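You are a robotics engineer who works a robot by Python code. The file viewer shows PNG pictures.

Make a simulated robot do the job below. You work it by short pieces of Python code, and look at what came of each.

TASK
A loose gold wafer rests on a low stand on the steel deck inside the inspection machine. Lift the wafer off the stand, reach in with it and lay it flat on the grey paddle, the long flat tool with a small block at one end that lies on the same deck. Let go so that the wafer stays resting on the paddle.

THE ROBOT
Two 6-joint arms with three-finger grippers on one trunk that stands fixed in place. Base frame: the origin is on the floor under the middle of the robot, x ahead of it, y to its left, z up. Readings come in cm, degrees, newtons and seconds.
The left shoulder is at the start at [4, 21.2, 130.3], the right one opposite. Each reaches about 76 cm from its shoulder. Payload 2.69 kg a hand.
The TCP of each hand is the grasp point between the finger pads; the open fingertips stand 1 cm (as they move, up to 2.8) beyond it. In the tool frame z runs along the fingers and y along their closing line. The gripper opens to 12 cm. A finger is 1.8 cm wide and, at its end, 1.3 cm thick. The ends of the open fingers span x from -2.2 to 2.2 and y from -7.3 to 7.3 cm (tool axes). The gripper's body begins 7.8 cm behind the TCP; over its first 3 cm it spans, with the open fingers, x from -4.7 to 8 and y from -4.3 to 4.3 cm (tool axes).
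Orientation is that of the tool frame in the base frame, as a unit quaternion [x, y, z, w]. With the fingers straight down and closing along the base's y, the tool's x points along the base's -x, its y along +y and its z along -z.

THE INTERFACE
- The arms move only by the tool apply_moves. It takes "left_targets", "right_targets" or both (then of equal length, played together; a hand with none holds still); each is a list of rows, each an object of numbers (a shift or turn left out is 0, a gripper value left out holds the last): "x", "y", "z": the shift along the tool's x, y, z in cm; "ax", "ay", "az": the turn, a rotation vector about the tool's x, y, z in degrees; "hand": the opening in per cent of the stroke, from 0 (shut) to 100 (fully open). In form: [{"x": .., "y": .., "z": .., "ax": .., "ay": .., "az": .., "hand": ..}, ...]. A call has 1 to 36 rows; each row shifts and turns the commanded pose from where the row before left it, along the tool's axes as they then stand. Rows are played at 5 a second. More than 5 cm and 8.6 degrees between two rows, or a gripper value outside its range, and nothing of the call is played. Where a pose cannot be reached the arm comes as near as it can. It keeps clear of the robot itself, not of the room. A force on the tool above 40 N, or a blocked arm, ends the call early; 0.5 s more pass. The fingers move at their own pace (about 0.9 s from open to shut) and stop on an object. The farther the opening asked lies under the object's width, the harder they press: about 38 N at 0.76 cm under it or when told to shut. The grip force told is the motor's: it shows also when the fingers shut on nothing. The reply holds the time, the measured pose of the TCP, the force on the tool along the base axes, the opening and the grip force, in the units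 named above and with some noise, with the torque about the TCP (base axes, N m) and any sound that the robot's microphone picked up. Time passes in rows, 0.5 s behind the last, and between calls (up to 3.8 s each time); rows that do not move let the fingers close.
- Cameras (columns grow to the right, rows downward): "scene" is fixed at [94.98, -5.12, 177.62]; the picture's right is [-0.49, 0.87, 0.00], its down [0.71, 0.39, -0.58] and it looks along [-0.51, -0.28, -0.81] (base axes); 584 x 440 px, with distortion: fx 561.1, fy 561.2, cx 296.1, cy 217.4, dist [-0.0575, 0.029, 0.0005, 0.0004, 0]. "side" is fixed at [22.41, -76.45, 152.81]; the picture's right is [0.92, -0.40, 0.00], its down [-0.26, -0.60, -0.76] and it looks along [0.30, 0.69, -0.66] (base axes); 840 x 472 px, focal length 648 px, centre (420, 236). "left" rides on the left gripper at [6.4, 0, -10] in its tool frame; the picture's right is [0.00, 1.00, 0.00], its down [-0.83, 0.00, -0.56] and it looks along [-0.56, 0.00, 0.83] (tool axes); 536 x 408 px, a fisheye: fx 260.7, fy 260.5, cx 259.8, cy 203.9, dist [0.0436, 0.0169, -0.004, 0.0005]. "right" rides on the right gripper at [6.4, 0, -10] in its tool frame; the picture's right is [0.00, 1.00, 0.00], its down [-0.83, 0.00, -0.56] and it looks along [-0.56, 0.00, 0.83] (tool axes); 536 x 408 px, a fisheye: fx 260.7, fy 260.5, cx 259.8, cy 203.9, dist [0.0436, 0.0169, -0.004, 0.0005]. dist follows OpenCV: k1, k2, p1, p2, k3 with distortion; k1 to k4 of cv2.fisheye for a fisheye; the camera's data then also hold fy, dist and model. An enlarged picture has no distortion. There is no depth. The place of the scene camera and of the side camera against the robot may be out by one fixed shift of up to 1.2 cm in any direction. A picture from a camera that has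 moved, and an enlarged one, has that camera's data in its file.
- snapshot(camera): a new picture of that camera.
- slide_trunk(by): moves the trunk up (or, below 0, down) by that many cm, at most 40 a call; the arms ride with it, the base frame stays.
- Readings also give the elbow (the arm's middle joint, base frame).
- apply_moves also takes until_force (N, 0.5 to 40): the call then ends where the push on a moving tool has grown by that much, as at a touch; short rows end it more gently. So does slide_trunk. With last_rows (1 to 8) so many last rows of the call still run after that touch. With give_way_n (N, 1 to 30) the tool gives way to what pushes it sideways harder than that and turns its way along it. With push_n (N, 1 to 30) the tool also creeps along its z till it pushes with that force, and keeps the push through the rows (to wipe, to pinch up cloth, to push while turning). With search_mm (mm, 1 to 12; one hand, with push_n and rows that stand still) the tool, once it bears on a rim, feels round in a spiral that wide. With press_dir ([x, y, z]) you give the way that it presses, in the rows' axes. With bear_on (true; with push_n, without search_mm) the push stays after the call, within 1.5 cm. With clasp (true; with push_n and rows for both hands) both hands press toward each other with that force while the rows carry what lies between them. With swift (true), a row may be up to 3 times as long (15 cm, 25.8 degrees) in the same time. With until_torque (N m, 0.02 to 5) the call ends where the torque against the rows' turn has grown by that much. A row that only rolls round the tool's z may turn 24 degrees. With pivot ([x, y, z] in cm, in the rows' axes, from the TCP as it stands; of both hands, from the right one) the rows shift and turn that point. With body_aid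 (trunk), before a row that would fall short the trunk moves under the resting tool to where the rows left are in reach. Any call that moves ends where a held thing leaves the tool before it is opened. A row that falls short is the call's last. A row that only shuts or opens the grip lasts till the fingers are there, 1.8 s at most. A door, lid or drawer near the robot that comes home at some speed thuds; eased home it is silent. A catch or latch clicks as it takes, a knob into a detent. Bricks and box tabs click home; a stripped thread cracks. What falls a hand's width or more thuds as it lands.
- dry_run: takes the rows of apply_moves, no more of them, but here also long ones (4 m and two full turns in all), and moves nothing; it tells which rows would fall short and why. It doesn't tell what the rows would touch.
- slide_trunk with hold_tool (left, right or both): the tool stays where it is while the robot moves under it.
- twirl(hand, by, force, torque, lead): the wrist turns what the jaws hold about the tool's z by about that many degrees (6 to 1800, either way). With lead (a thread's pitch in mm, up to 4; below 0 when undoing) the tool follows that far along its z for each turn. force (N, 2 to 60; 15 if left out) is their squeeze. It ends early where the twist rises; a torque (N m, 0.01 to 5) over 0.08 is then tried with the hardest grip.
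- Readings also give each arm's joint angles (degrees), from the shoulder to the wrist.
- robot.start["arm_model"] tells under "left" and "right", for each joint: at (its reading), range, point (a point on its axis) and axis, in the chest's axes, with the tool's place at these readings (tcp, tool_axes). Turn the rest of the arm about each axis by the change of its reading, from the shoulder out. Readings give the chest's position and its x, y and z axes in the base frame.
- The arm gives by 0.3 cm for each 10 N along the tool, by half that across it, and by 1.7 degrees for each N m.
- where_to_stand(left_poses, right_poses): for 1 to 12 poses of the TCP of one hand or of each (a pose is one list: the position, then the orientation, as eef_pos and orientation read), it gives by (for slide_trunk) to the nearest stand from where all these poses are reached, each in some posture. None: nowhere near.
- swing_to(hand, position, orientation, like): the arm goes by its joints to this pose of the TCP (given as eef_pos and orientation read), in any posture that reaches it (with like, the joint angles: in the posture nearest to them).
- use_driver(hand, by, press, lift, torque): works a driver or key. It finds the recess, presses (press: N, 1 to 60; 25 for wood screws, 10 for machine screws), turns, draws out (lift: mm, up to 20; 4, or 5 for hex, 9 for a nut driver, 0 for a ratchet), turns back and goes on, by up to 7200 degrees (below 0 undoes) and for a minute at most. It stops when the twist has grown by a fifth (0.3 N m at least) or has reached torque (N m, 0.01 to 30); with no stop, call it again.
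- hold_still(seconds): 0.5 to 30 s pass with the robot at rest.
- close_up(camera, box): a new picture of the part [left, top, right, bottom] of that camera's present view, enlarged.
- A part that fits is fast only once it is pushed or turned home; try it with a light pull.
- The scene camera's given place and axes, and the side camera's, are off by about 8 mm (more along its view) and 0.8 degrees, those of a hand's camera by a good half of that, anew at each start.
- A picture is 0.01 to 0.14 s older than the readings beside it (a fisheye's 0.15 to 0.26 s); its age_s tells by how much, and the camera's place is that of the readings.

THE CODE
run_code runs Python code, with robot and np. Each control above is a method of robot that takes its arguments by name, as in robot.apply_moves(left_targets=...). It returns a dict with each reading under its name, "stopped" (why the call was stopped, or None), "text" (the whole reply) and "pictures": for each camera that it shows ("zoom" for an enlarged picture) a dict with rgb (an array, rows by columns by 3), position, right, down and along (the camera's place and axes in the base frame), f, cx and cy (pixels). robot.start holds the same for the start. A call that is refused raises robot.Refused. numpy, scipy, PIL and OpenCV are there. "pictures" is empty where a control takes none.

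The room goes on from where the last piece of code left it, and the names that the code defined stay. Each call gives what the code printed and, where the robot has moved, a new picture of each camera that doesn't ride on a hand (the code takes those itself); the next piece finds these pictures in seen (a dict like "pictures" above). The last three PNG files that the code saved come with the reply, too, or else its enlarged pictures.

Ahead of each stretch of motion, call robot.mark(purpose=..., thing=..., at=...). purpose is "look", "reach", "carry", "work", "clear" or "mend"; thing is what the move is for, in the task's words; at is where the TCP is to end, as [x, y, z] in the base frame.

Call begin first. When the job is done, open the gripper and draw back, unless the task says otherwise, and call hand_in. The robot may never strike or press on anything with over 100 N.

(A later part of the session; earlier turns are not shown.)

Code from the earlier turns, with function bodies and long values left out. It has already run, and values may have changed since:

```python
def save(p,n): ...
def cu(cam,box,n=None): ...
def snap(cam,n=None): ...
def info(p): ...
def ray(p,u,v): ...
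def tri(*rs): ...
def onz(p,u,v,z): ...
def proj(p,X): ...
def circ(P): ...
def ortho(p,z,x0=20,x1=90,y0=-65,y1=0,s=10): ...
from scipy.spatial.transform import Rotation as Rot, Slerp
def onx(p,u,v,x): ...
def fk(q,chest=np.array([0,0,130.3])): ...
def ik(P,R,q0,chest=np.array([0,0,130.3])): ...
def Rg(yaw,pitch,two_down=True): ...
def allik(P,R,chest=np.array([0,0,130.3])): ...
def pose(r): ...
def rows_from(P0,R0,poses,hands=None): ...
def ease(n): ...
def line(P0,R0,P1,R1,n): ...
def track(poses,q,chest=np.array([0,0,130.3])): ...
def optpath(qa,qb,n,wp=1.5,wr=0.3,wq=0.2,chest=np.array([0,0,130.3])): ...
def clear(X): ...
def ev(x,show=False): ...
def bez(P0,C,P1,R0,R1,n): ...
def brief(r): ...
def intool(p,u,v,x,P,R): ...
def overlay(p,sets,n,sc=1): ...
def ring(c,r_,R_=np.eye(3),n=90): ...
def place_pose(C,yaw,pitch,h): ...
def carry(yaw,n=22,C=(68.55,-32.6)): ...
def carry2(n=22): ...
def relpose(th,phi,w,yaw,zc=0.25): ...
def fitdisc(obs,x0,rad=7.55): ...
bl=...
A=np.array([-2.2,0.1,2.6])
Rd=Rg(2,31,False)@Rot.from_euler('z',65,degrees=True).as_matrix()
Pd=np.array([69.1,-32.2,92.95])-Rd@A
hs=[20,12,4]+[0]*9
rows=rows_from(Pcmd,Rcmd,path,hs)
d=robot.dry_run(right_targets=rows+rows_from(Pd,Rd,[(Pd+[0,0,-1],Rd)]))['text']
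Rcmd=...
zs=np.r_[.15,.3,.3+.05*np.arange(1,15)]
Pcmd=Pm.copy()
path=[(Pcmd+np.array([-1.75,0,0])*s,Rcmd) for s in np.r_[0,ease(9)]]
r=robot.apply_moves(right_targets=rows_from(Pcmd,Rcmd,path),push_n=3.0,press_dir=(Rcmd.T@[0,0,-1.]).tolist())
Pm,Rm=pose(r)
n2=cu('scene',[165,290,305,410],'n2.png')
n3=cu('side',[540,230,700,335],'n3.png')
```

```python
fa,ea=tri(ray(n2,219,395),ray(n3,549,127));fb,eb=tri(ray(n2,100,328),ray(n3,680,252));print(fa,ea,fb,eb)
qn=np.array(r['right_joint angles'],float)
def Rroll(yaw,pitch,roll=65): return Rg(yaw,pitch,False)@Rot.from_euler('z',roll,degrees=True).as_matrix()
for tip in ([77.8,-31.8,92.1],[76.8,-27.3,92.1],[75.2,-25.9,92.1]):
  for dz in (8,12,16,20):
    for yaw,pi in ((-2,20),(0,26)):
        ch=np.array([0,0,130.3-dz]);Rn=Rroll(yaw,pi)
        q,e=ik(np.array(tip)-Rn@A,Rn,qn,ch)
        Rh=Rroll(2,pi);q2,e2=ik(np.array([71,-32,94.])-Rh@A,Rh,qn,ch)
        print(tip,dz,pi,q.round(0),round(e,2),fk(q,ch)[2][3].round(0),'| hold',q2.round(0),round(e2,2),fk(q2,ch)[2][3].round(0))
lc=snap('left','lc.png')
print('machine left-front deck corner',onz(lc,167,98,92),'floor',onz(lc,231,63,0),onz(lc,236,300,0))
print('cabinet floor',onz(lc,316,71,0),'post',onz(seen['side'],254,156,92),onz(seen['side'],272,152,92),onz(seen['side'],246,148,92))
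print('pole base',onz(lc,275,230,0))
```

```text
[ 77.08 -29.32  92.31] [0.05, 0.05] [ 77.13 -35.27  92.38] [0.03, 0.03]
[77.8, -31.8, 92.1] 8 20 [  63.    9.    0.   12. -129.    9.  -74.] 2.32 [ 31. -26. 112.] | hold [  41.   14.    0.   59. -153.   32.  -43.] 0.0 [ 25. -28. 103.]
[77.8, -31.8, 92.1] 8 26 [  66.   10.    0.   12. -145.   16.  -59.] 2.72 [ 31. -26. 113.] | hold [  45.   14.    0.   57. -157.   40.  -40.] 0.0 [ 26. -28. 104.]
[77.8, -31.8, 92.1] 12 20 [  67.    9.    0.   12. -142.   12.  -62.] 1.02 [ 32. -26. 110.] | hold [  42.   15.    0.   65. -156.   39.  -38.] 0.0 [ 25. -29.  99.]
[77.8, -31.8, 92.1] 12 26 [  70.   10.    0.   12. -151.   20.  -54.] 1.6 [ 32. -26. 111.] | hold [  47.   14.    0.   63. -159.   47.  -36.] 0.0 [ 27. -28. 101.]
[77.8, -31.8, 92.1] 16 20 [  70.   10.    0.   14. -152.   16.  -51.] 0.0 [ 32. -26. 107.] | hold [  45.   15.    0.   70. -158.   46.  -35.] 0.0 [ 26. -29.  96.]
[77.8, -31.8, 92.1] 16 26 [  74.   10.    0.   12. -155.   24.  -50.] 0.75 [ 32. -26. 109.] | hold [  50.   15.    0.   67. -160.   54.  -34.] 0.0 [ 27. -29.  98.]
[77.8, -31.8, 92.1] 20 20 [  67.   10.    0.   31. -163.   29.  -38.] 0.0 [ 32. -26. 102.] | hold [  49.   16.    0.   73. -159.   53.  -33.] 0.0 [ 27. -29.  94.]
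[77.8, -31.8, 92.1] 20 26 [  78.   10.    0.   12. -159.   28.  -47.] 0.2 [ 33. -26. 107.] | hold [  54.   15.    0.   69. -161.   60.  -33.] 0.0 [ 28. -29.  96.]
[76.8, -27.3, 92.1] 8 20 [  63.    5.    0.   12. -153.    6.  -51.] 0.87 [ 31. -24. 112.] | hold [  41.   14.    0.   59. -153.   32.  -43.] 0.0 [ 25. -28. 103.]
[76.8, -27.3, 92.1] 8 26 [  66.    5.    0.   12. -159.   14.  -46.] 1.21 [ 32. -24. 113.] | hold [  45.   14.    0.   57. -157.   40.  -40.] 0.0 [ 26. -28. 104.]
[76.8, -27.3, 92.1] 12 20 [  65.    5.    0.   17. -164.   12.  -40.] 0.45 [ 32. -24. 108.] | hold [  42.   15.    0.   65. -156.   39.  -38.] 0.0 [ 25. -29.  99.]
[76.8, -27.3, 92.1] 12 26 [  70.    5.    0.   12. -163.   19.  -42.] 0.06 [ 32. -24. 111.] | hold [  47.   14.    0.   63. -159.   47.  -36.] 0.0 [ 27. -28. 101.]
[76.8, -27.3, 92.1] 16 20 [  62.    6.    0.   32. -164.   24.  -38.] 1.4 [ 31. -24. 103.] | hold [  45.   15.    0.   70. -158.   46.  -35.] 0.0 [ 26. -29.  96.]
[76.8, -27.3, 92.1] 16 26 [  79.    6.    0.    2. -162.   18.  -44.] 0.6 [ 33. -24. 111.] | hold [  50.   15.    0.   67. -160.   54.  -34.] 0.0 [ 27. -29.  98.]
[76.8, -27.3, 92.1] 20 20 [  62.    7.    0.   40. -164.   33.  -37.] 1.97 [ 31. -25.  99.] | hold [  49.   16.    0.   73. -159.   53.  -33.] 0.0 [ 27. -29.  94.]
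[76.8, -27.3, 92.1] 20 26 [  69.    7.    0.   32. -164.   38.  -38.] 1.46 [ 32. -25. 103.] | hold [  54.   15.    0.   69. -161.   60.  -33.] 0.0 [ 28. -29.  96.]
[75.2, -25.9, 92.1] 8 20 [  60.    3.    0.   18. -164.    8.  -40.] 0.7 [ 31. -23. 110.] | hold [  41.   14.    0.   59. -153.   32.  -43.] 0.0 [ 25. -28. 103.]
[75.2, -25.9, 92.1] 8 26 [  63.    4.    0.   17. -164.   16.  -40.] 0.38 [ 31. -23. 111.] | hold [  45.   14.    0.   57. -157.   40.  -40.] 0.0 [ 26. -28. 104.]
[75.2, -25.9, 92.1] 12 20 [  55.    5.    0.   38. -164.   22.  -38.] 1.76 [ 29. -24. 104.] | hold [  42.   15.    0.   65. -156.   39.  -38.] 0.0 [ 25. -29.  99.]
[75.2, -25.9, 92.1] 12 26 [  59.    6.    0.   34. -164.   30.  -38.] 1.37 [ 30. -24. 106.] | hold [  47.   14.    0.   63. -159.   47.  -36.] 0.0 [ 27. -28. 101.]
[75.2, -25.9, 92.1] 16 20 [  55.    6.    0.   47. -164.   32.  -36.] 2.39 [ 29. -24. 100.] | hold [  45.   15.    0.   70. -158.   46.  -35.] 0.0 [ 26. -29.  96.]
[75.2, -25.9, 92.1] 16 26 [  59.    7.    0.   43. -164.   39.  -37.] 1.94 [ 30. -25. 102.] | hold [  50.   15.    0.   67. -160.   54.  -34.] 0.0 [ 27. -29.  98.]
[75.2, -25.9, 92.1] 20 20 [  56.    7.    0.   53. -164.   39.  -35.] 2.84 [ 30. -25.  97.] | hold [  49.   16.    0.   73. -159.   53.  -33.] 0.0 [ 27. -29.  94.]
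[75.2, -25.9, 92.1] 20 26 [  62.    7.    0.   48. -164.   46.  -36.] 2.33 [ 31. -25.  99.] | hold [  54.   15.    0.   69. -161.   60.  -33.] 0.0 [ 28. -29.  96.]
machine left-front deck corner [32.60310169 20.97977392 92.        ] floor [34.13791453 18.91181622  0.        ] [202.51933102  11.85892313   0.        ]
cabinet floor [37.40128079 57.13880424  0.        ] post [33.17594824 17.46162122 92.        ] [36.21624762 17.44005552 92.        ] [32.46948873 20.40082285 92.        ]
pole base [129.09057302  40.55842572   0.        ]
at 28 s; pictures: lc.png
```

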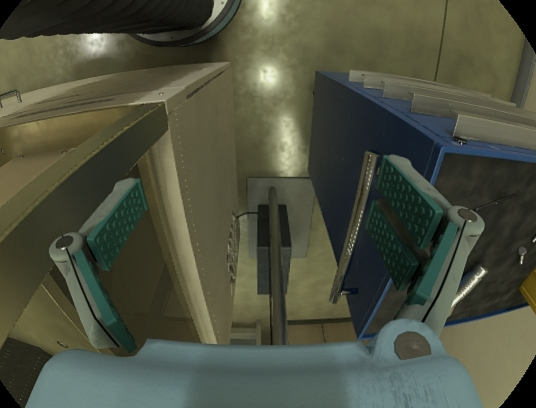

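```python
el=np.array(r['right_elbow']);print(el,proj(seen['side'],el),'depth',(el-seen['side']['position'])@seen['side']['along'],'model',fk(qn)[2][3])
for dz in (18,19,20):
  for yaw,pi in ((0,20),(0,22)):
    print('dz',dz,'pitch',pi)
    ch=np.array([0,0,130.3-dz]);Rn=Rroll(yaw,pi)
    for tip,c_ in (([73.0,-31.6,98],np.array([0,0,130.3])),([73.0,-31.6,98],ch),([77.7,-31.6,92.0],ch),([75.8,-31.6,92.0],ch)):
        Pn=np.array(tip)-Rn@A
        q,e=ik(Pn,Rn,qn,c_);print('  ',tip,q.round(0),round(e,2),'elbow',fk(q,c_)[2][3].round(1),'box',(Pn+Rn@[-4.7,-2,-7.8]).round(1),'body',(Pn+Rn@[-3,-4.3,-7.8]).round(1),'single',(Pn+Rn@[-.9,-1.3,2.7]).round(1),'knuckle',(Pn+Rn@[-2.4,.8,-2.3]).round(1))
e1=cu('side',[150,190,620,340],'e1.png')
```

```text
[ 23.75 -28.03 109.16] [[232.01054323 272.42940206]] depth 62.532968000000004 model [ 23.71730373 -28.04175602 109.5592936 ]
dz 18 pitch 20
   [73.0, -31.6, 98] [  48.   11.    0.   36. -144.   17.  -56.] 0.0 elbow [ 27.3 -26.7 113.2] box [ 62.1 -30.8  98.6] body [ 62.3 -28.   99.1] single [ 73.3 -29.8  98.5] knuckle [ 68.4 -32.3  99.8]
   [73.0, -31.6, 98] [  55.   13.    0.   66. -164.   52.  -32.] 0.0 elbow [ 28.9 -27.8  98.1] box [ 62.1 -30.8  98.6] body [ 62.3 -28.   99.1] single [ 73.3 -29.8  98.5] knuckle [ 68.4 -32.3  99.8]
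   [77.7, -31.6, 92.0] [  67.   10.    0.   27. -155.   26.  -47.] 0.0 elbow [ 31.5 -26.5 103.4] box [ 66.8 -30.8  92.6] body [ 67.  -28.   93.1] single [ 78.  -29.8  92.5] knuckle [ 73.1 -32.3  93.8]
   [75.8, -31.6, 92.0] [  58.   11.    0.   46. -160.   35.  -39.] 0.0 elbow [ 29.7 -26.9  99.2] box [ 64.9 -30.8  92.6] body [ 65.1 -28.   93.1] single [ 76.1 -29.8  92.5] knuckle [ 71.2 -32.3  93.8]
dz 18 pitch 22
   [73.0, -31.6, 98] [  49.   11.    0.   36. -148.   20.  -52.] 0.0 elbow [ 27.6 -26.7 113.6] box [ 62.2 -30.8  99. ] body [ 62.4 -28.   99.5] single [ 73.3 -29.8  98.5] knuckle [ 68.5 -32.3  99.9]
   [73.0, -31.6, 98] [  56.   13.    0.   65. -164.   54.  -32.] 0.08 elbow [ 29.3 -27.8  98.8] box [ 62.2 -30.8  99. ] body [ 62.4 -28.   99.5] single [ 73.3 -29.8  98.5] knuckle [ 68.5 -32.3  99.9]
   [77.7, -31.6, 92.0] [  69.   10.    0.   23. -156.   26.  -47.] 0.0 elbow [ 32.  -26.4 104.8] box [ 66.9 -30.8  93. ] body [ 67.1 -28.   93.5] single [ 78.  -29.8  92.5] knuckle [ 73.2 -32.3  93.9]
   [75.8, -31.6, 92.0] [  59.   11.    0.   44. -161.   37.  -38.] 0.0 elbow [ 30.1 -26.9 100. ] box [ 65.  -30.8  93. ] body [ 65.2 -28.   93.5] single [ 76.1 -29.8  92.5] knuckle [ 71.3 -32.3  93.9]
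dz 19 pitch 20
   [73.0, -31.6, 98] [  48.   11.    0.   36. -144.   17.  -56.] 0.0 elbow [ 27.3 -26.7 113.2] box [ 62.1 -30.8  98.6] body [ 62.3 -28.   99.1] single [ 73.3 -29.8  98.5] knuckle [ 68.4 -32.3  99.8]
   [73.0, -31.6, 98] [  56.   13.    0.   67. -164.   53.  -31.] 0.01 elbow [ 29.2 -27.9  97.6] box [ 62.1 -30.8  98.6] body [ 62.3 -28.   99.1] single [ 73.3 -29.8  98.5] knuckle [ 68.4 -32.3  99.8]
   [77.7, -31.6, 92.0] [  66.   11.    0.   30. -157.   28.  -45.] 0.0 elbow [ 31.5 -26.5 102.3] box [ 66.8 -30.8  92.6] body [ 67.  -28.   93.1] single [ 78.  -29.8  92.5] knuckle [ 73.1 -32.3  93.8]
   [75.8, -31.6, 92.0] [  58.   11.    0.   47. -161.   36.  -38.] 0.0 elbow [ 29.8 -27.   98.5] box [ 64.9 -30.8  92.6] body [ 65.1 -28.   93.1] single [ 76.1 -29.8  92.5] knuckle [ 71.2 -32.3  93.8]
dz 19 pitch 22
   [73.0, -31.6, 98] [  49.   11.    0.   36. -148.   20.  -52.] 0.0 elbow [ 27.6 -26.7 113.6] box [ 62.2 -30.8  99. ] body [ 62.4 -28.   99.5] single [ 73.3 -29.8  98.5] knuckle [ 68.5 -32.3  99.9]
   [73.0, -31.6, 98] [  57.   13.    0.   65. -164.   55.  -32.] 0.12 elbow [ 29.5 -27.9  98.3] box [ 62.2 -30.8  99. ] body [ 62.4 -28.   99.5] single [ 73.3 -29.8  98.5] knuckle [ 68.5 -32.3  99.9]
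   [77.7, -31.6, 92.0] [  69.   10.    0.   26. -158.   29.  -45.] 0.0 elbow [ 31.9 -26.5 103.6] box [ 66.9 -30.8  93. ] body [ 67.1 -28.   93.5] single [ 78.  -29.8  92.5] knuckle [ 73.2 -32.3  93.9]
   [75.8, -31.6, 92.0] [  60.   11.    0.   45. -162.   38.  -38.] 0.0 elbow [ 30.2 -26.9  99.3] box [ 65.  -30.8  93. ] body [ 65.2 -28.   93.5] single [ 76.1 -29.8  92.5] knuckle [ 71.3 -32.3  93.9]
dz 20 pitch 20
   [73.0, -31.6, 98] [  48.   11.    0.   36. -144.   17.  -56.] 0.0 elbow [ 27.3 -26.7 113.2] box [ 62.1 -30.8  98.6] body [ 62.3 -28.   99.1] single [ 73.3 -29.8  98.5] knuckle [ 68.4 -32.3  99.8]
   [73.0, -31.6, 98] [  57.   13.    0.   67. -164.   55.  -31.] 0.06 elbow [ 29.4 -27.9  97.1] box [ 62.1 -30.8  98.6] body [ 62.3 -28.   99.1] single [ 73.3 -29.8  98.5] knuckle [ 68.4 -32.3  99.8]
   [77.7, -31.6, 92.0] [  67.   11.    0.   32. -159.   30.  -43.] 0.0 elbow [ 31.5 -26.6 101.4] box [ 66.8 -30.8  92.6] body [ 67.  -28.   93.1] single [ 78.  -29.8  92.5] knuckle [ 73.1 -32.3  93.8]
   [75.8, -31.6, 92.0] [  59.   11.    0.   48. -162.   38.  -37.] 0.0 elbow [ 30.  -27.   97.7] box [ 64.9 -30.8  92.6] body [ 65.1 -28.   93.1] single [ 76.1 -29.8  92.5] knuckle [ 71.2 -32.3  93.8]
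dz 20 pitch 22
   [73.0, -31.6, 98] [  49.   11.    0.   36. -148.   20.  -52.] 0.0 elbow [ 27.6 -26.7 113.6] box [ 62.2 -30.8  99. ] body [ 62.4 -28.   99.5] single [ 73.3 -29.8  98.5] knuckle [ 68.5 -32.3  99.9]
   [73.0, -31.6, 98] [  59.   13.    0.   65. -164.   57.  -32.] 0.17 elbow [ 29.8 -27.9  97.8] box [ 62.2 -30.8  99. ] body [ 62.4 -28.   99.5] single [ 73.3 -29.8  98.5] knuckle [ 68.5 -32.3  99.9]
   [77.7, -31.6, 92.0] [  69.   10.    0.   28. -159.   31.  -43.] 0.0 elbow [ 31.9 -26.5 102.6] box [ 66.9 -30.8  93. ] body [ 67.1 -28.   93.5] single [ 78.  -29.8  92.5] knuckle [ 73.2 -32.3  93.9]
   [75.8, -31.6, 92.0] [  60.   11.    0.   47. -162.   40.  -37.] 0.0 elbow [ 30.3 -27.   98.5] box [ 65.  -30.8  93. ] body [ 65.2 -28.   93.5] single [ 76.1 -29.8  92.5] knuckle [ 71.3 -32.3  93.9]
at 28 s; pictures: e1.png
```

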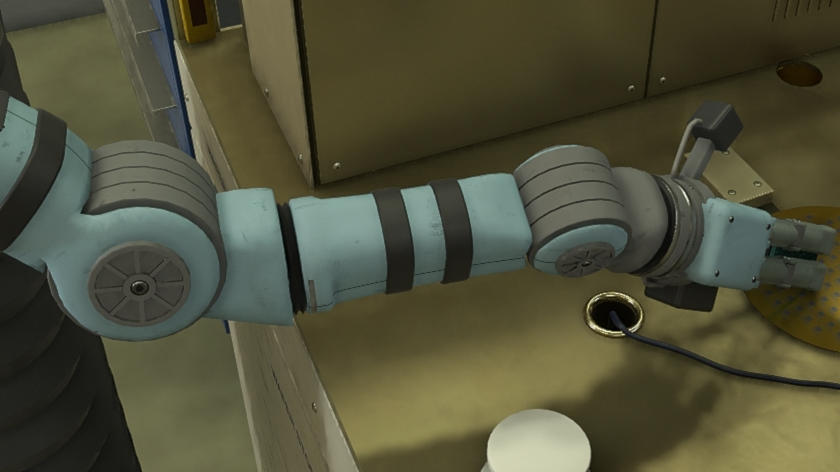

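```python
Rf=Rroll(0,22.5,85);Pf=np.array([78.0,-31.5,91.95])-Rf@A
print(robot.where_to_stand(right_poses=[Pf.tolist()+Rot.from_matrix(Rf).as_quat().tolist()])['text'])
ch=np.array([0,0,110.3])
Rh=Rroll(2.5,22.5,85);Ph=np.array([73.0,-31.8,97.5])-Rh@A
Pcmd,Rcmd=Pm.copy(),Rm.copy()
path=bez(Pcmd,Pcmd+[0,0,3.5],Ph,Rcmd,Rh,9)
q=track(path,qn)
print([round((p_+r_@A)[2],2) for p_,r_ in path])
track([(Ph,Rh),(Pf,Rf),(Pf-[2.2,0,0],Rf)],q,ch)
rows=rows_from(Pcmd,Rcmd,path)
print(robot.dry_run(right_targets=rows)['text'])
```

```text
by: None
[ 66.1 -31.3  95.8] [  37.   14.    0.   52. -152.   32.  -43.] 0.0 [[24.0, -28.0, 109.0], [47.0, -32.0, 107.0]]
[ 66.3 -31.3  96.5] [  37.   14.    0.   53. -152.   32.  -41.] 0.0 [[23.0, -28.0, 109.0], [47.0, -32.0, 107.0]]
[ 66.6 -31.3  97.2] [  38.   14.    0.   54. -151.   32.  -39.] 0.0 [[24.0, -28.0, 109.0], [47.0, -32.0, 108.0]]
[ 67.1 -31.3  98. ] [  39.   14.    0.   53. -150.   31.  -38.] 0.0 [[24.0, -28.0, 110.0], [48.0, -32.0, 108.0]]
[ 67.8 -31.4  98.7] [  40.   14.    0.   51. -149.   30.  -37.] 0.0 [[24.0, -28.0, 110.0], [48.0, -32.0, 108.0]]
[ 68.7 -31.4  99.3] [  42.   14.    0.   47. -146.   28.  -37.] 0.0 [[25.0, -28.0, 111.0], [49.0, -32.0, 109.0]]
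[ 69.7 -31.5  99.9] [  45.   13.    0.   42. -143.   25.  -39.] 0.0 [[26.0, -28.0, 112.0], [50.0, -32.0, 109.0]]
[ 70.7 -31.5 100.3] [  49.   13.    0.   36. -138.   22.  -43.] 0.0 [[27.0, -28.0, 114.0], [50.0, -32.0, 109.0]]
[ 71.4 -31.6 100.5] [  52.   13.    0.   29. -131.   19.  -50.] 0.0 [[28.0, -28.0, 115.0], [51.0, -32.0, 109.0]]
[np.float64(92.79), np.float64(93.45), np.float64(94.19), np.float64(94.95), np.float64(95.67), np.float64(96.31), np.float64(96.83), np.float64(97.23), np.float64(97.5)]
[ 71.4 -31.6 100.5] [  60.   15.    0.   62. -159.   56.  -16.] 0.0 [[30.0, -29.0, 98.0], [51.0, -32.0, 109.0]]
[ 76.4 -31.2  95. ] [  77.   11.    0.   12. -153.   24.  -32.] 0.0 [[33.0, -27.0, 107.0], [56.0, -31.0, 103.0]]
[ 74.2 -31.2  95. ] [  62.   12.    0.   45. -161.   40.  -18.] 0.0 [[31.0, -27.0, 99.0], [54.0, -31.0, 103.0]]
every row is in reach
at 28 s; pictures: scene, side
```

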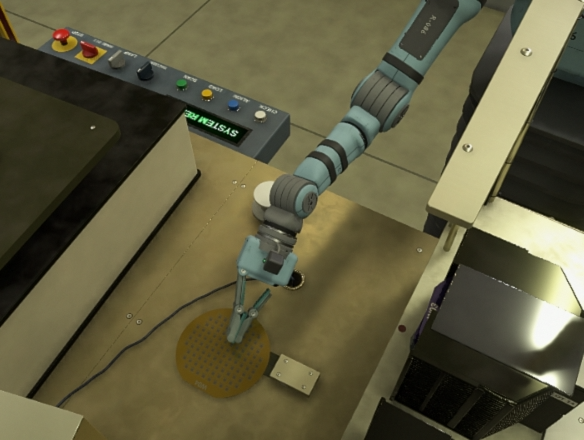

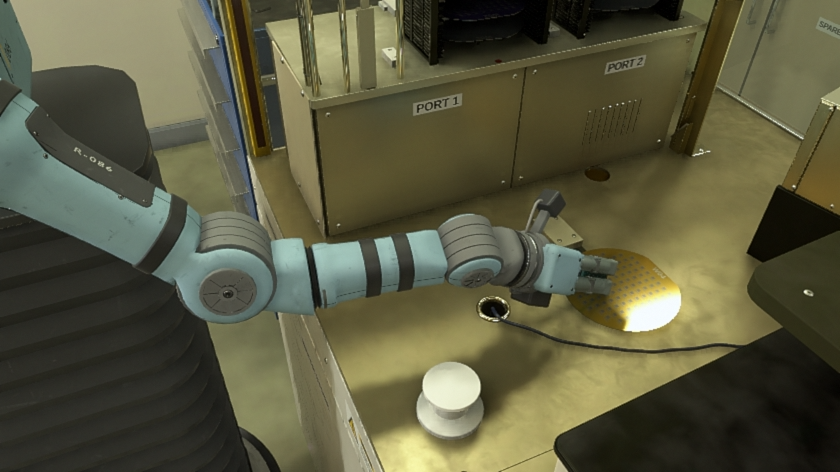

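```python
for tip,yaw,pi in [([77.7,-31.5,91.95],0,21),([77.7,-31.5,91.95],-3,21),([77.3,-31.5,91.95],0,21),([77.7,-29,91.95],0,21),([77.2,-27.3,91.95],2,22),([76.6,-26.6,91.95],3,22),([75.8,-25.8,91.95],4,22),([75,-25.2,91.95],4,22)]:
    Rf=Rroll(yaw,pi,85);Pf=np.array(tip)-Rf@A
    t=robot.where_to_stand(right_poses=[Pf.tolist()+Rot.from_matrix(Rf).as_quat().tolist()])['text']
    print(tip,yaw,pi,t)
    for dz in (14,17,20):
        ch=np.array([0,0,130.3-dz]);q,e=ik(Pf,Rf,qn,ch);q2,e2=ik(Pf-[2,0,0],Rf,qn,ch)
        print('    ',dz,q.round(0),round(e,2),'end',q2.round(0),round(e2,2),fk(q2,ch)[2][3].round(1))
print('model vs real now',fk(qn)[0]-Pm)
```

```text
[77.7, -31.5, 91.95] 0 21 by: None
     14 [  70.   11.    0.   12. -140.   16.  -44.] 0.67 end [  58.   12.    0.   37. -155.   28.  -25.] 0.0 [ 29.8 -27.1 103.4]
     17 [  73.   11.    0.   12. -145.   19.  -39.] 0.01 end [  58.   12.    0.   43. -159.   34.  -21.] 0.0 [ 29.9 -27.2 100.6]
     20 [  69.   11.    0.   28. -157.   30.  -25.] 0.0 end [  60.   12.    0.   47. -161.   39.  -18.] 0.0 [ 30.2 -27.4  98.3]
[77.7, -31.5, 91.95] -3 21 by: None
     14 [  70.    9.    0.   12. -153.   14.  -31.] 0.52 end [  57.   10.    0.   38. -164.   27.  -16.] 0.02 [ 29.8 -26.4 103.1]
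     17 [  69.   10.    0.   21. -161.   22.  -21.] 0.0 end [  58.   11.    0.   43. -164.   33.  -15.] 0.41 [ 29.9 -26.8 100.5]
     20 [  69.   10.    0.   28. -164.   29.  -18.] 0.23 end [  60.   12.    0.   47. -164.   38.  -15.] 0.71 [ 30.2 -27.1  98.3]
[77.3, -31.5, 91.95] 0 21 by: None
     14 [  70.   11.    0.   12. -139.   17.  -45.] 0.3 end [  56.   12.    0.   40. -156.   29.  -23.] 0.0 [ 29.4 -27.1 102.7]
     17 [  67.   11.    0.   26. -154.   26.  -29.] 0.0 end [  57.   12.    0.   46. -159.   35.  -20.] 0.0 [ 29.5 -27.3 100. ]
     20 [  67.   11.    0.   33. -158.   32.  -23.] 0.0 end [  59.   12.    0.   50. -161.   41.  -17.] 0.0 [ 29.9 -27.5  97.8]
[77.7, -29, 91.95] 0 21 by: None
     14 [  70.    8.    0.   12. -148.   15.  -37.] 0.27 end [  56.    9.    0.   41. -162.   29.  -19.] 0.0 [ 29.6 -25.7 102.6]
     17 [  67.    8.    0.   26. -160.   25.  -23.] 0.0 end [  57.    9.    0.   46. -164.   35.  -16.] 0.09 [ 29.8 -25.9  99.9]
     20 [  67.    8.    0.   33. -164.   32.  -19.] 0.0 end [  59.   10.    0.   49. -164.   40.  -16.] 0.39 [ 30.2 -26.1  97.8]
[77.2, -27.3, 91.95] 2 22 by: None
     14 [  65.    7.    0.   23. -155.   22.  -29.] 0.0 end [  55.    8.    0.   45. -162.   33.  -19.] 0.0 [ 29.3 -25.2 101.8]
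     17 [  64.    7.    0.   33. -161.   30.  -21.] 0.0 end [  56.    8.    0.   50. -164.   38.  -17.] 0.05 [ 29.6 -25.3  99.4]
     20 [  65.    8.    0.   38. -164.   36.  -18.] 0.0 end [  58.    9.    0.   52. -164.   43.  -16.] 0.32 [ 30.  -25.6  97.3]
[76.6, -26.6, 91.95] 3 22 by: None
     14 [  61.    7.    0.   32. -158.   27.  -25.] 0.0 end [  53.    8.    0.   49. -162.   35.  -19.] 0.0 [ 28.8 -25.1 100.9]
     17 [  61.    7.    0.   39. -162.   34.  -21.] 0.0 end [  54.    8.    0.   54. -164.   41.  -17.] 0.0 [ 29.1 -25.2  98.5]
     20 [  62.    7.    0.   44. -164.   39.  -18.] 0.0 end [  56.    8.    0.   56. -164.   45.  -16.] 0.23 [ 29.6 -25.4  96.5]
[75.8, -25.8, 91.95] 4 22 by: -20.0
     14 [  57.    7.    0.   41. -160.   31.  -23.] 0.0 end [  50.    7.    0.   54. -162.   38.  -18.] 0.0 [ 28.1 -25.   99.8]
     17 [  58.    7.    0.   46. -162.   37.  -20.] 0.0 end [  52.    8.    0.   58. -164.   43.  -16.] 0.0 [ 28.5 -25.1  97.5]
     20 [  59.    7.    0.   50. -164.   42.  -18.] 0.0 end [  54.    8.    0.   61. -164.   48.  -15.] 0.18 [ 29.1 -25.3  95.5]
[75, -25.2, 91.95] 4 22 by: -20.0
     14 [  54.    6.    0.   47. -162.   34.  -20.] 0.0 end [  48.    7.    0.   59. -164.   40.  -17.] 0.01 [ 27.4 -24.7  98.8]
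     17 [  55.    7.    0.   52. -164.   40.  -17.] 0.03 end [  50.    7.    0.   62. -164.   45.  -16.] 0.28 [ 28.  -25.   96.6]
     20 [  57.    7.    0.   54. -164.   45.  -17.] 0.31 end [  52.    8.    0.   65. -164.   50.  -15.] 0.49 [ 28.6 -25.2  94.7]
model vs real now [ 0.07325827 -0.08980077  0.15438547]
at 28 s; pictures: scene, side
```

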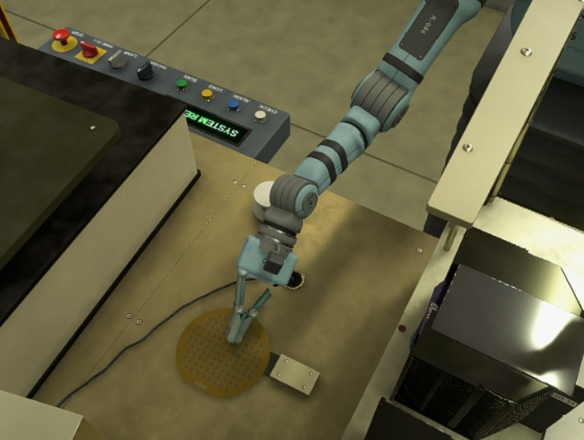

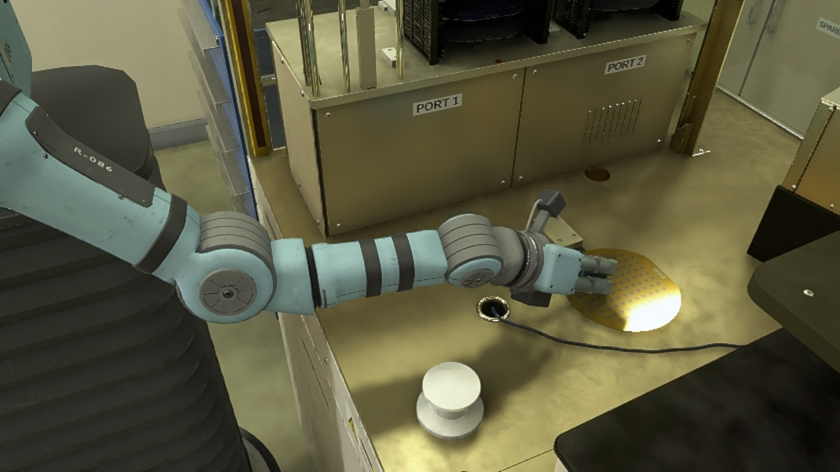

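```python
for tip,yaw,pi,dz in [([77.7,-31.5,91.95],0,21,20),([77.9,-31.5,91.95],0,21.5,20),([77.7,-31.5,91.95],0,21,18),([76.6,-26.6,91.95],4,22,14)]:
    Rf=Rroll(yaw,pi,88);Pf=np.array(tip)-Rf@A+[0,0,dz]
    pp=[(Ph,Rh),(Ph+[0,0,dz/2],Rh),(Ph+[0,0,dz],Rh),(Pf+[0,0,1],Rf),(Pf,Rf),(Pf-[2,0,0],Rf)]
    print(tip,dz,ik(Pf,Rf,qn)[0].round(0),robot.dry_run(right_targets=rows_from(Pcmd,Rcmd,pp))['text'])
b1=cu('side',[500,250,640,325],'b1.png');b2=cu('scene',[215,215,315,355],'b2.png')
overlay(b1,[(np.concatenate([np.linspace(Pm+Rm@np.array(a_),Pm+Rm@np.array(b_),15) for a_,b_ in [([-4.7,2,-7.8],[-4.7,2,-12]),([-4.7,2,-7.8],[-2,2,-7.8]),([-2.2,0.1,2.6],[-2.2,1.3,2.6]),([-2.2,1.3,2.6],[-2.2,1.3,-2])]]),(255,0,0))],'b1.png')
```

```text
[77.7, -31.5, 91.95] 20 [  69.   11.    0.   27. -157.   30.  -23.] every row is in reach
[77.9, -31.5, 91.95] 20 [  72.   11.    0.   22. -156.   28.  -25.] every row is in reach
[77.7, -31.5, 91.95] 18 [  70.   11.    0.   21. -152.   24.  -28.] every row is in reach
[76.6, -26.6, 91.95] 14 [  61.    8.    0.   31. -154.   27.  -26.] every row is in reach
at 28 s; pictures: scene, side, b2.png, b1.png
```

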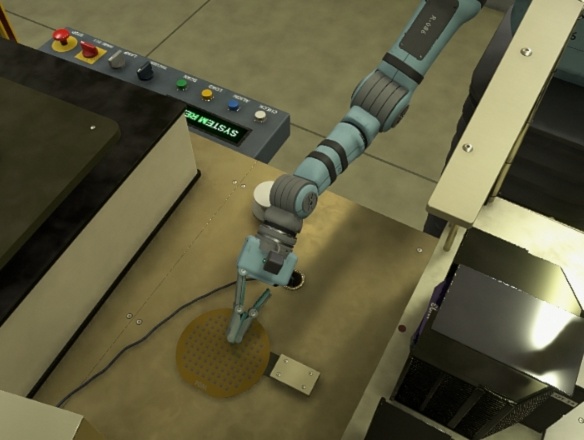

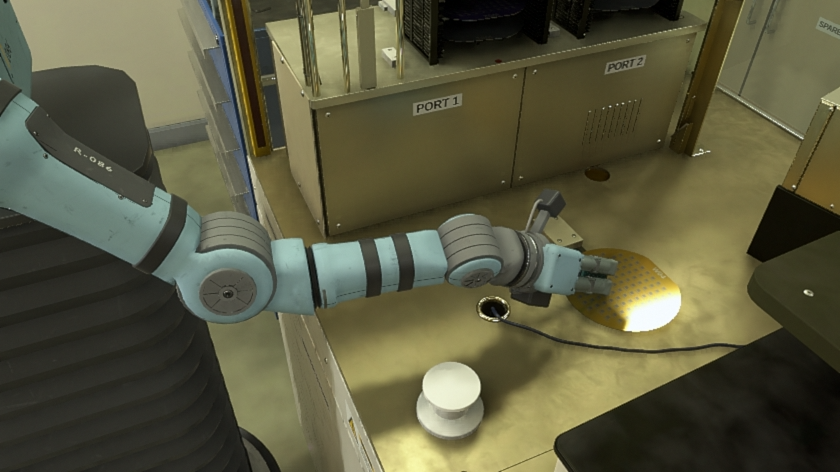

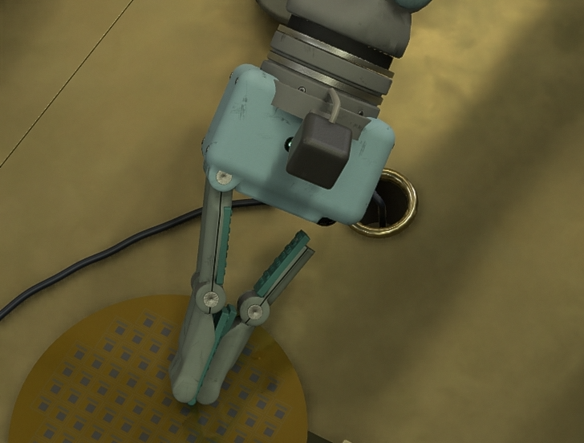

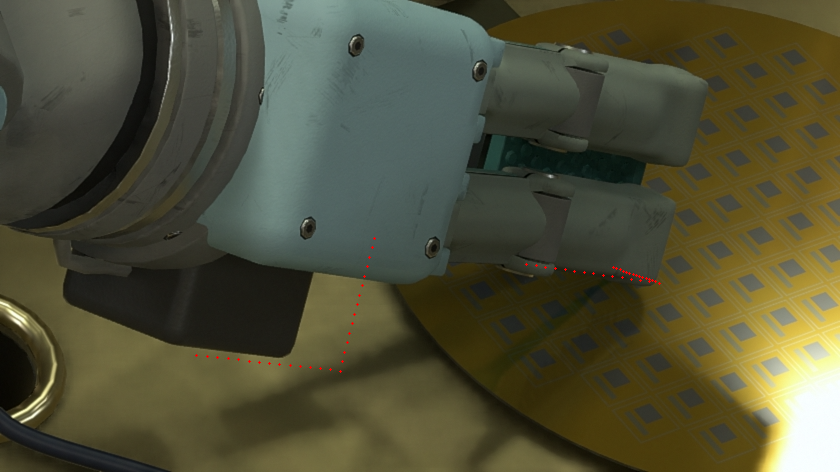

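```python
Rh=Rroll(2.0,21,75);Ph=np.array([73.0,-31.8,97.5])-Rh@A
Rf=Rroll(0,21,75);Pf=np.array([77.9,-31.9,92.7])-Rf@A
path=bez(Pcmd,Pcmd+[0,0,3.5],Ph,Rcmd,Rh,9)
robot.mark(purpose='mend',thing='gold wafer',at=Pf.round(2).tolist())
r=robot.apply_moves(right_targets=rows_from(Pcmd,Rcmd,path));brief(r)
Pcmd,Rcmd=path[-1]
if r['stopped'] is None:
    r=robot.slide_trunk(by=-20,hold_tool='right');brief(r);print(r['left_eef_pos'],r['left_ft_force'],r['right_elbow'])
lc=snap('left','lc.png')
n1=snap('right','n1.png')
```

```text
t 30.1 stopped None P [ 71.35 -31.36 100.28] z [ 0.932  0.029 -0.36 ] x [0.34  0.269 0.901] F [0.5, -0.5, 0.3] M [0.01, 0.01, 0.0] w 0.0 gf 31.4 q [51.1, 12.2, 0.0, 29.8, -130.3, 17.7, -60.1] chest [-0.01, -0.01, 130.31]
  > right joints allow a turn about the tool's z of: [230.0, -110.0]
t 33.7 stopped None P [ 71.38 -31.36 100.27] z [ 0.931  0.031 -0.364] x [0.343 0.269 0.9  ] F [0.1, 0.3, -0.7] M [0.02, 0.02, -0.04] w 0.0 gf 30.9 q [58.1, 14.9, 0.0, 64.0, -159.8, 54.7, -24.8] chest [0.0, -0.02, 110.27]
[33.66, 32.07, 92.85] [0.9, -0.5, 1.0] [29.54, -28.69, 97.73]
at 34 s; pictures: scene, side, lc.png, n1.png
```

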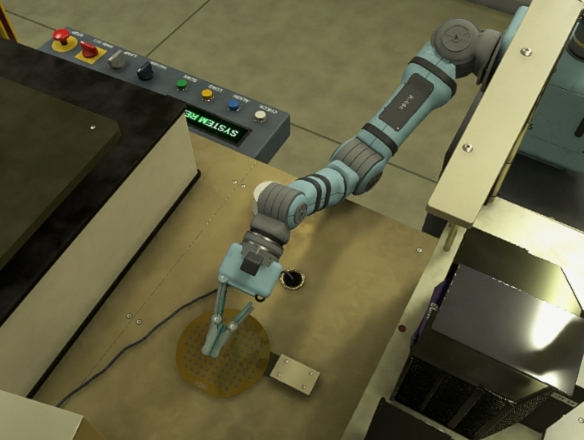

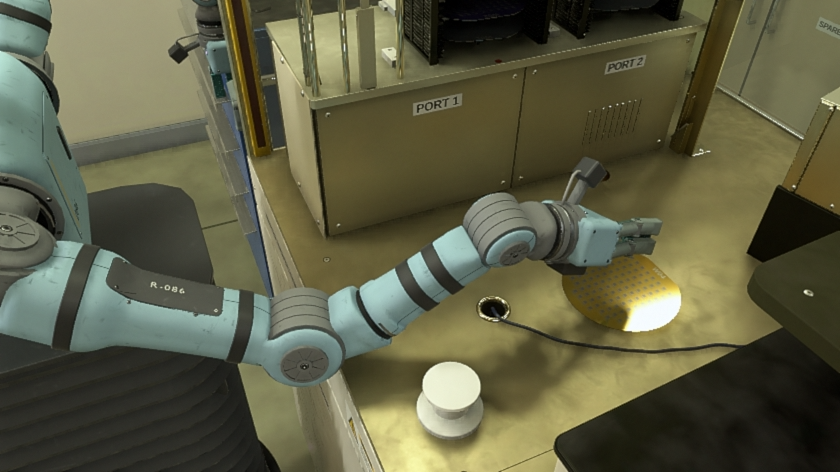

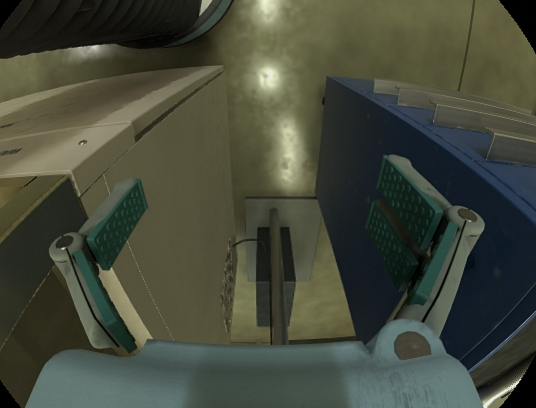

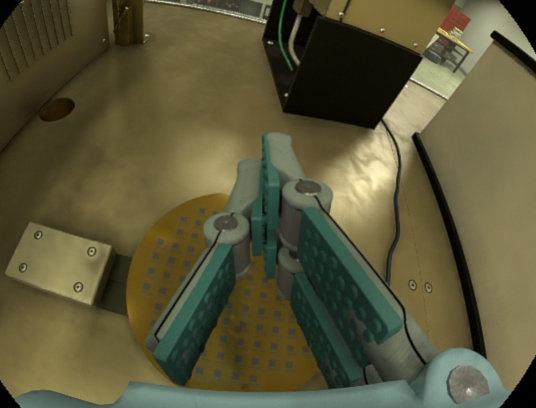

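```python
Pm,Rm=pose(r);print(Ph,Pm)
Pcmd,Rcmd=Pm.copy(),Rm.copy()
path=bez(Pcmd,[Pf[0]-0.8,Pf[1],Pf[2]+2.5],Pf,Rcmd,Rf,11)
rows=rows_from(Pcmd,Rcmd,path)
d=robot.dry_run(right_targets=rows+rows_from(Pf,Rf,[(Pf-[0,0,.9],Rf),(Pf-[2.3,0,.9],Rf)]))['text'];print(d)
if d.startswith('every'):
    r=robot.apply_moves(right_targets=rows);brief(r)
    Pcmd,Rcmd=path[-1]
    Pm,Rm=pose(r);print('tip',Pm+Rm@A)
    n2=cu('scene',[165,290,305,410],'n2.png')
    n3=cu('side',[540,230,700,335],'n3.png')
```

```text
[ 71.30273825 -31.19286925 100.39148661] [ 71.38 -31.36 100.27]
every row is in reach
t 36.3 stopped None P [ 76.23 -31.35  95.48] z [ 0.933  0.001 -0.359] x [0.347 0.261 0.901] F [0.8, 0.0, -0.5] M [0.02, -0.03, -0.01] w 0.0 gf 30.8 q [69.7, 11.4, 0.0, 27.8, -156.7, 30.6, -35.7] chest [0.01, -0.03, 110.27]
  > right joints allow a turn about the tool's z of: [200.0, -130.0]
tip [ 77.90352944 -32.017676    92.58802698]
at 36 s; pictures: scene, side, n2.png, n3.png
```

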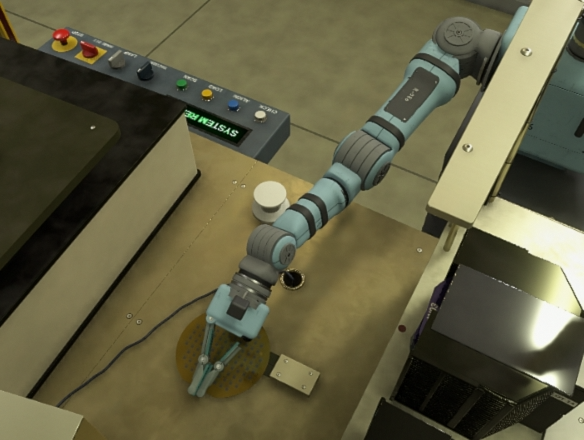

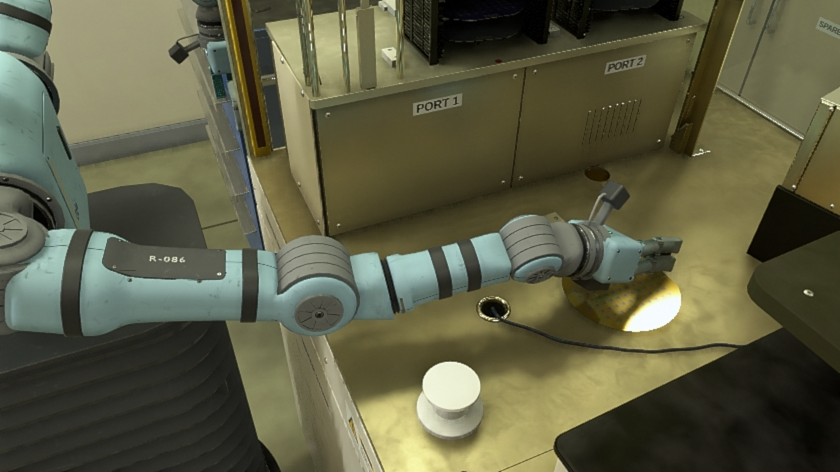

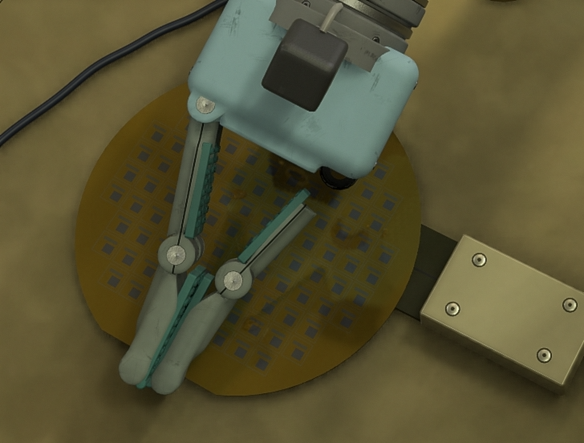

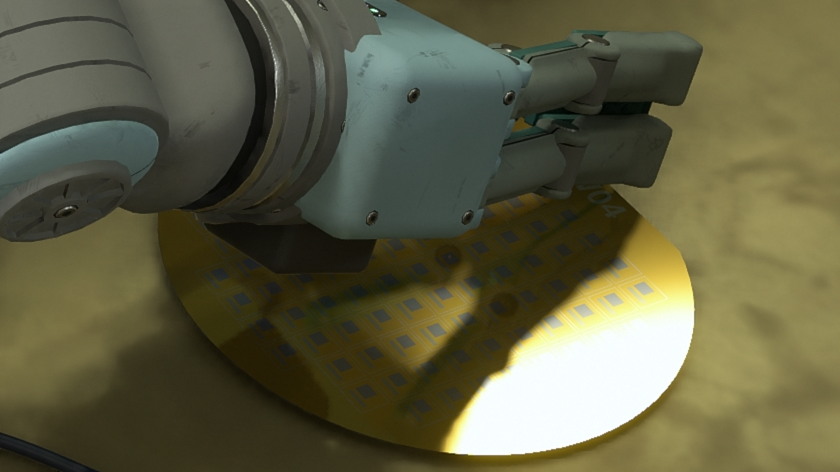

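```python
zs=np.r_[.12,.24,.34,.34+.05*np.arange(1,14)]
path=[(Pcmd-[0,0,z_],Rcmd) for z_ in zs]
robot.mark(purpose='mend',thing='gold wafer',at=(Pm-[0,0,.65]).round(2).tolist())
r=robot.apply_moves(right_targets=rows_from(Pcmd,Rcmd,path),until_force=2.0);brief(r)
Pm,Rm=pose(r);print('tip',Pm+Rm@A)
n2=cu('scene',[165,290,305,410],'n2.png')
n3=cu('side',[540,230,700,335],'n3.png')
```

```text
t 39.0 stopped stopped in row 11 (right hand): the force on the tool changed by as much as was asked; the commanded pose now lies on the row's line, as far along as the tool got P [ 76.15 -31.29  94.93] z [ 0.933  0.001 -0.359] x [0.347 0.261 0.901] F [0.4, 0.2, 0.6] M [0.0, 0.03, -0.01] w 0.0 gf 30.3 q [70.0, 11.3, 0.0, 25.7, -155.6, 29.0, -37.1] chest [-0.01, -0.02, 110.27]
  > right joints allow a turn about the tool's z of: [210.0, -130.0]
  > stopped in row 11 (right hand): the force on the tool changed by as much as was asked; the commanded pose now lies on the row's line, as far along as the tool got
tip [ 77.82352944 -31.957676    92.03802698]
at 39 s; pictures: scene, side, n2.png, n3.png
```

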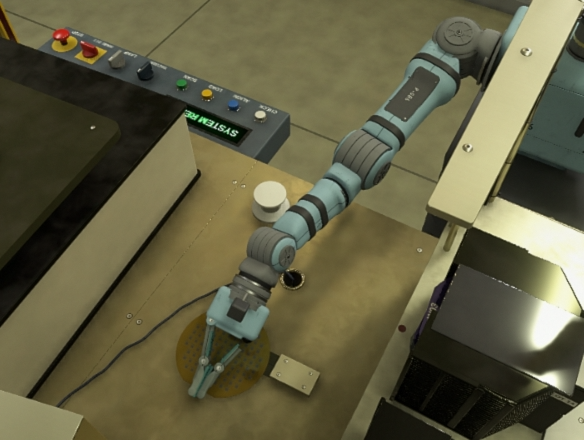

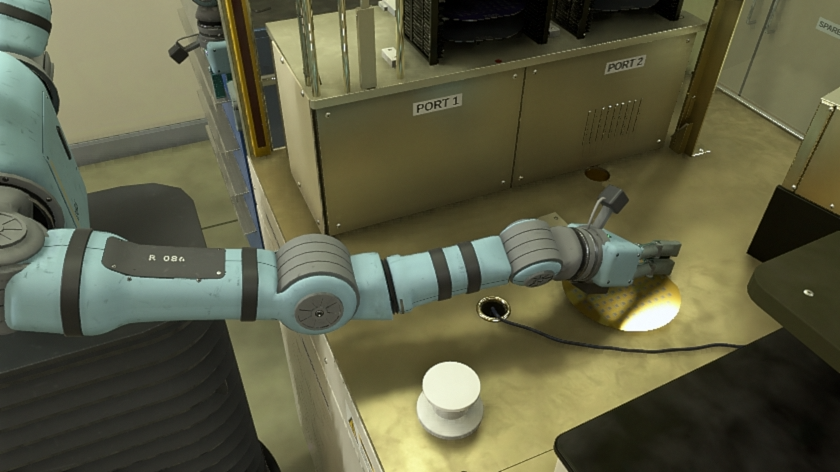

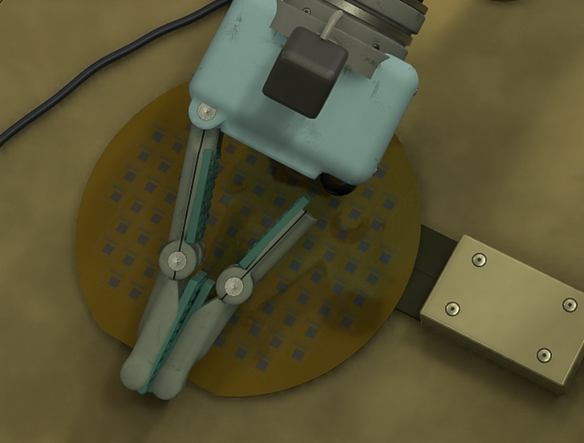

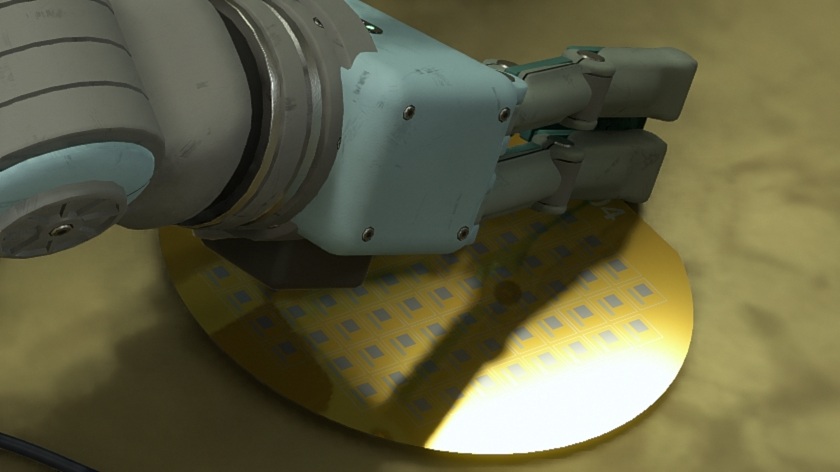

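```python
Pcmd=Pm.copy()
path=[(Pcmd+np.array([-1.8,0,0])*s,Rcmd) for s in np.r_[0,ease(11)]]
robot.mark(purpose='mend',thing='gold wafer',at=path[-1][0].round(2).tolist())
r=robot.apply_moves(right_targets=rows_from(Pcmd,Rcmd,path),push_n=2.0,press_dir=(Rcmd.T@[0,0,-1.]).tolist());brief(r)
Pm,Rm=pose(r);print('tip',Pm+Rm@A,r['right_elbow'])
n2=cu('scene',[165,290,305,410],'n2.png')
n3=cu('side',[540,230,700,335],'n3.png')
```

```text
t 41.7 stopped None P [ 74.36 -31.38  94.86] z [ 0.934  0.005 -0.357] x [0.344 0.262 0.902] F [0.8, 1.3, 1.8] M [0.0, -0.05, 0.01] w 0.0 gf 30.5 q [61.1, 12.3, 0.0, 44.4, -159.6, 38.0, -29.8] chest [-0.03, 0.01, 110.27]
  > right joints allow a turn about the tool's z of: [200.0, -140.0]
tip [ 76.04251647 -32.04075061  91.97165325] [30.11, -27.13, 98.65]
at 42 s; pictures: scene, side, n2.png, n3.png
```

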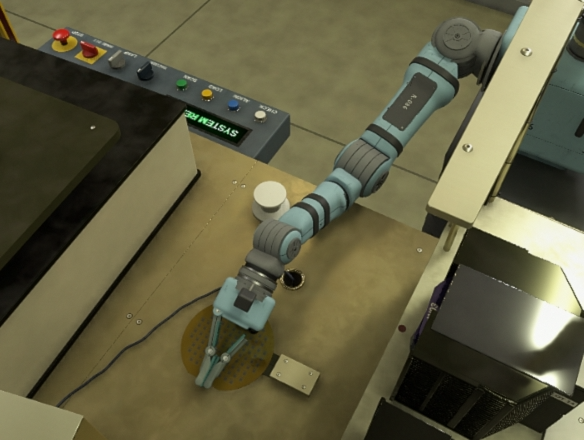

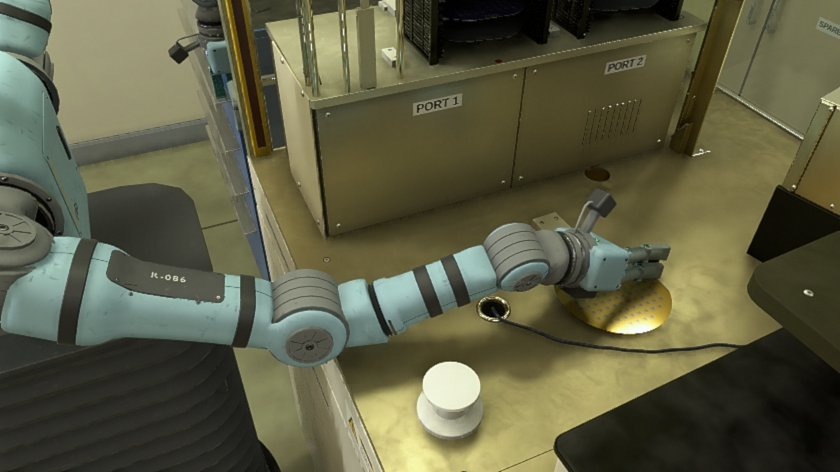

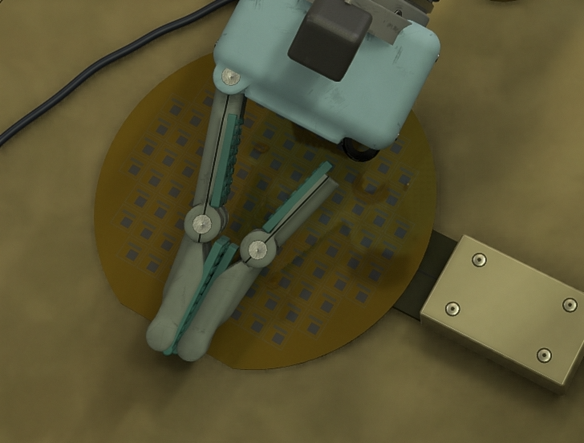

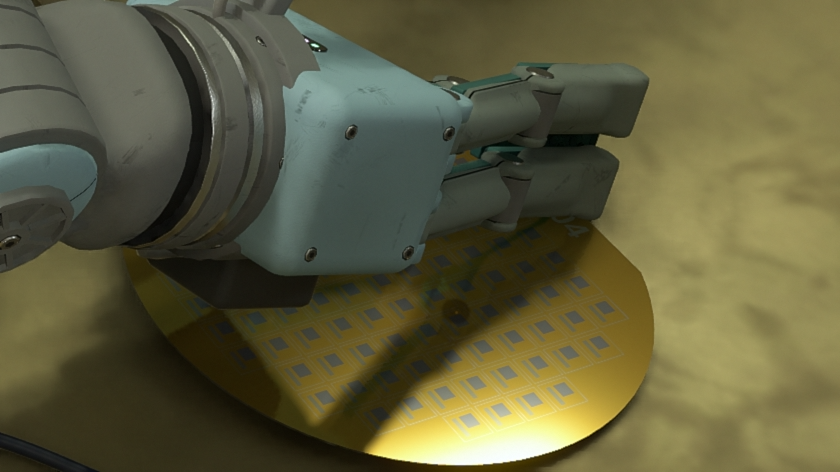

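```python
o2=[(95,212),(130,108),(205,48),(437,195),(400,298),(262,369),(236,367),(121,302)]
o3=[(640,271),(654,330),(610,418),(465,465),(290,426),(165,338)]
x,e=fitdisc([(n2,o2),(n3,o3)],np.array([68.6,-32.4,92.4,0,0]));print(x,e)
print('blade edges at that y',np.interp(x[1],bl[3::-1,1],bl[3::-1,0]),np.interp(x[1],bl[6:,1],bl[6:,0]))
qn=np.array(r['right_joint angles'])
Pu=Pm+[0,0,2.0]
track([(Pu,Rm)],qn,np.array([0,0,110.3]))
Pe=np.array([46,-33,116.9]);Re=Rroll(6,25,75)
track(line(Pu+[0,0,20],Rm,Pe,Re,8),qn)
```

```text
[ 68.72 -32.42  92.41   3.38  -1.9 ] 0.046
blade edges at that y 67.08829965475071 70.18444654492572
[ 74.4 -31.4  96.9] [  62.   12.    0.   46. -161.   41.  -29.] 0.0 [[31.0, -27.0, 100.0], [54.0, -31.0, 105.0]]
[ 72.  -31.5 116.9] [  56.   14.    0.   60. -161.   48.  -25.] 0.0 [[29.0, -28.0, 117.0], [51.0, -32.0, 125.0]]
[ 68.6 -31.7 116.9] [  49.   17.    0.   75. -159.   56.  -22.] 0.0 [[27.0, -30.0, 114.0], [48.0, -32.0, 125.0]]
[ 64.6 -31.9 116.9] [  42.   21.    0.   89. -157.   63.  -18.] 0.0 [[24.0, -32.0, 112.0], [44.0, -33.0, 125.0]]
[ 60.2 -32.2 116.9] [  35.   26.    0.  101. -153.   68.  -12.] 0.0 [[21.0, -34.0, 110.0], [40.0, -33.0, 125.0]]
[ 55.8 -32.4 116.9] [  28.   34.    0.  113. -149.   70.   -5.] 0.0 [[18.0, -38.0, 110.0], [36.0, -34.0, 126.0]]
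[ 51.8 -32.7 116.9] [  20.   44.    0.  122. -145.   69.    4.] 0.0 [[14.0, -41.0, 111.0], [32.0, -34.0, 126.0]]
[ 48.4 -32.9 116.9] [  12.   56.    0.  129. -143.   63.   16.] 0.0 [[10.0, -45.0, 115.0], [28.0, -35.0, 126.0]]
[ 46.  -33.  116.9] [   3.   70.    0.  134. -145.   54.   30.] 0.0 [[7.0, -49.0, 120.0], [26.0, -35.0, 126.0]]
at 42 s; pictures: none, as the robot has not moved
```

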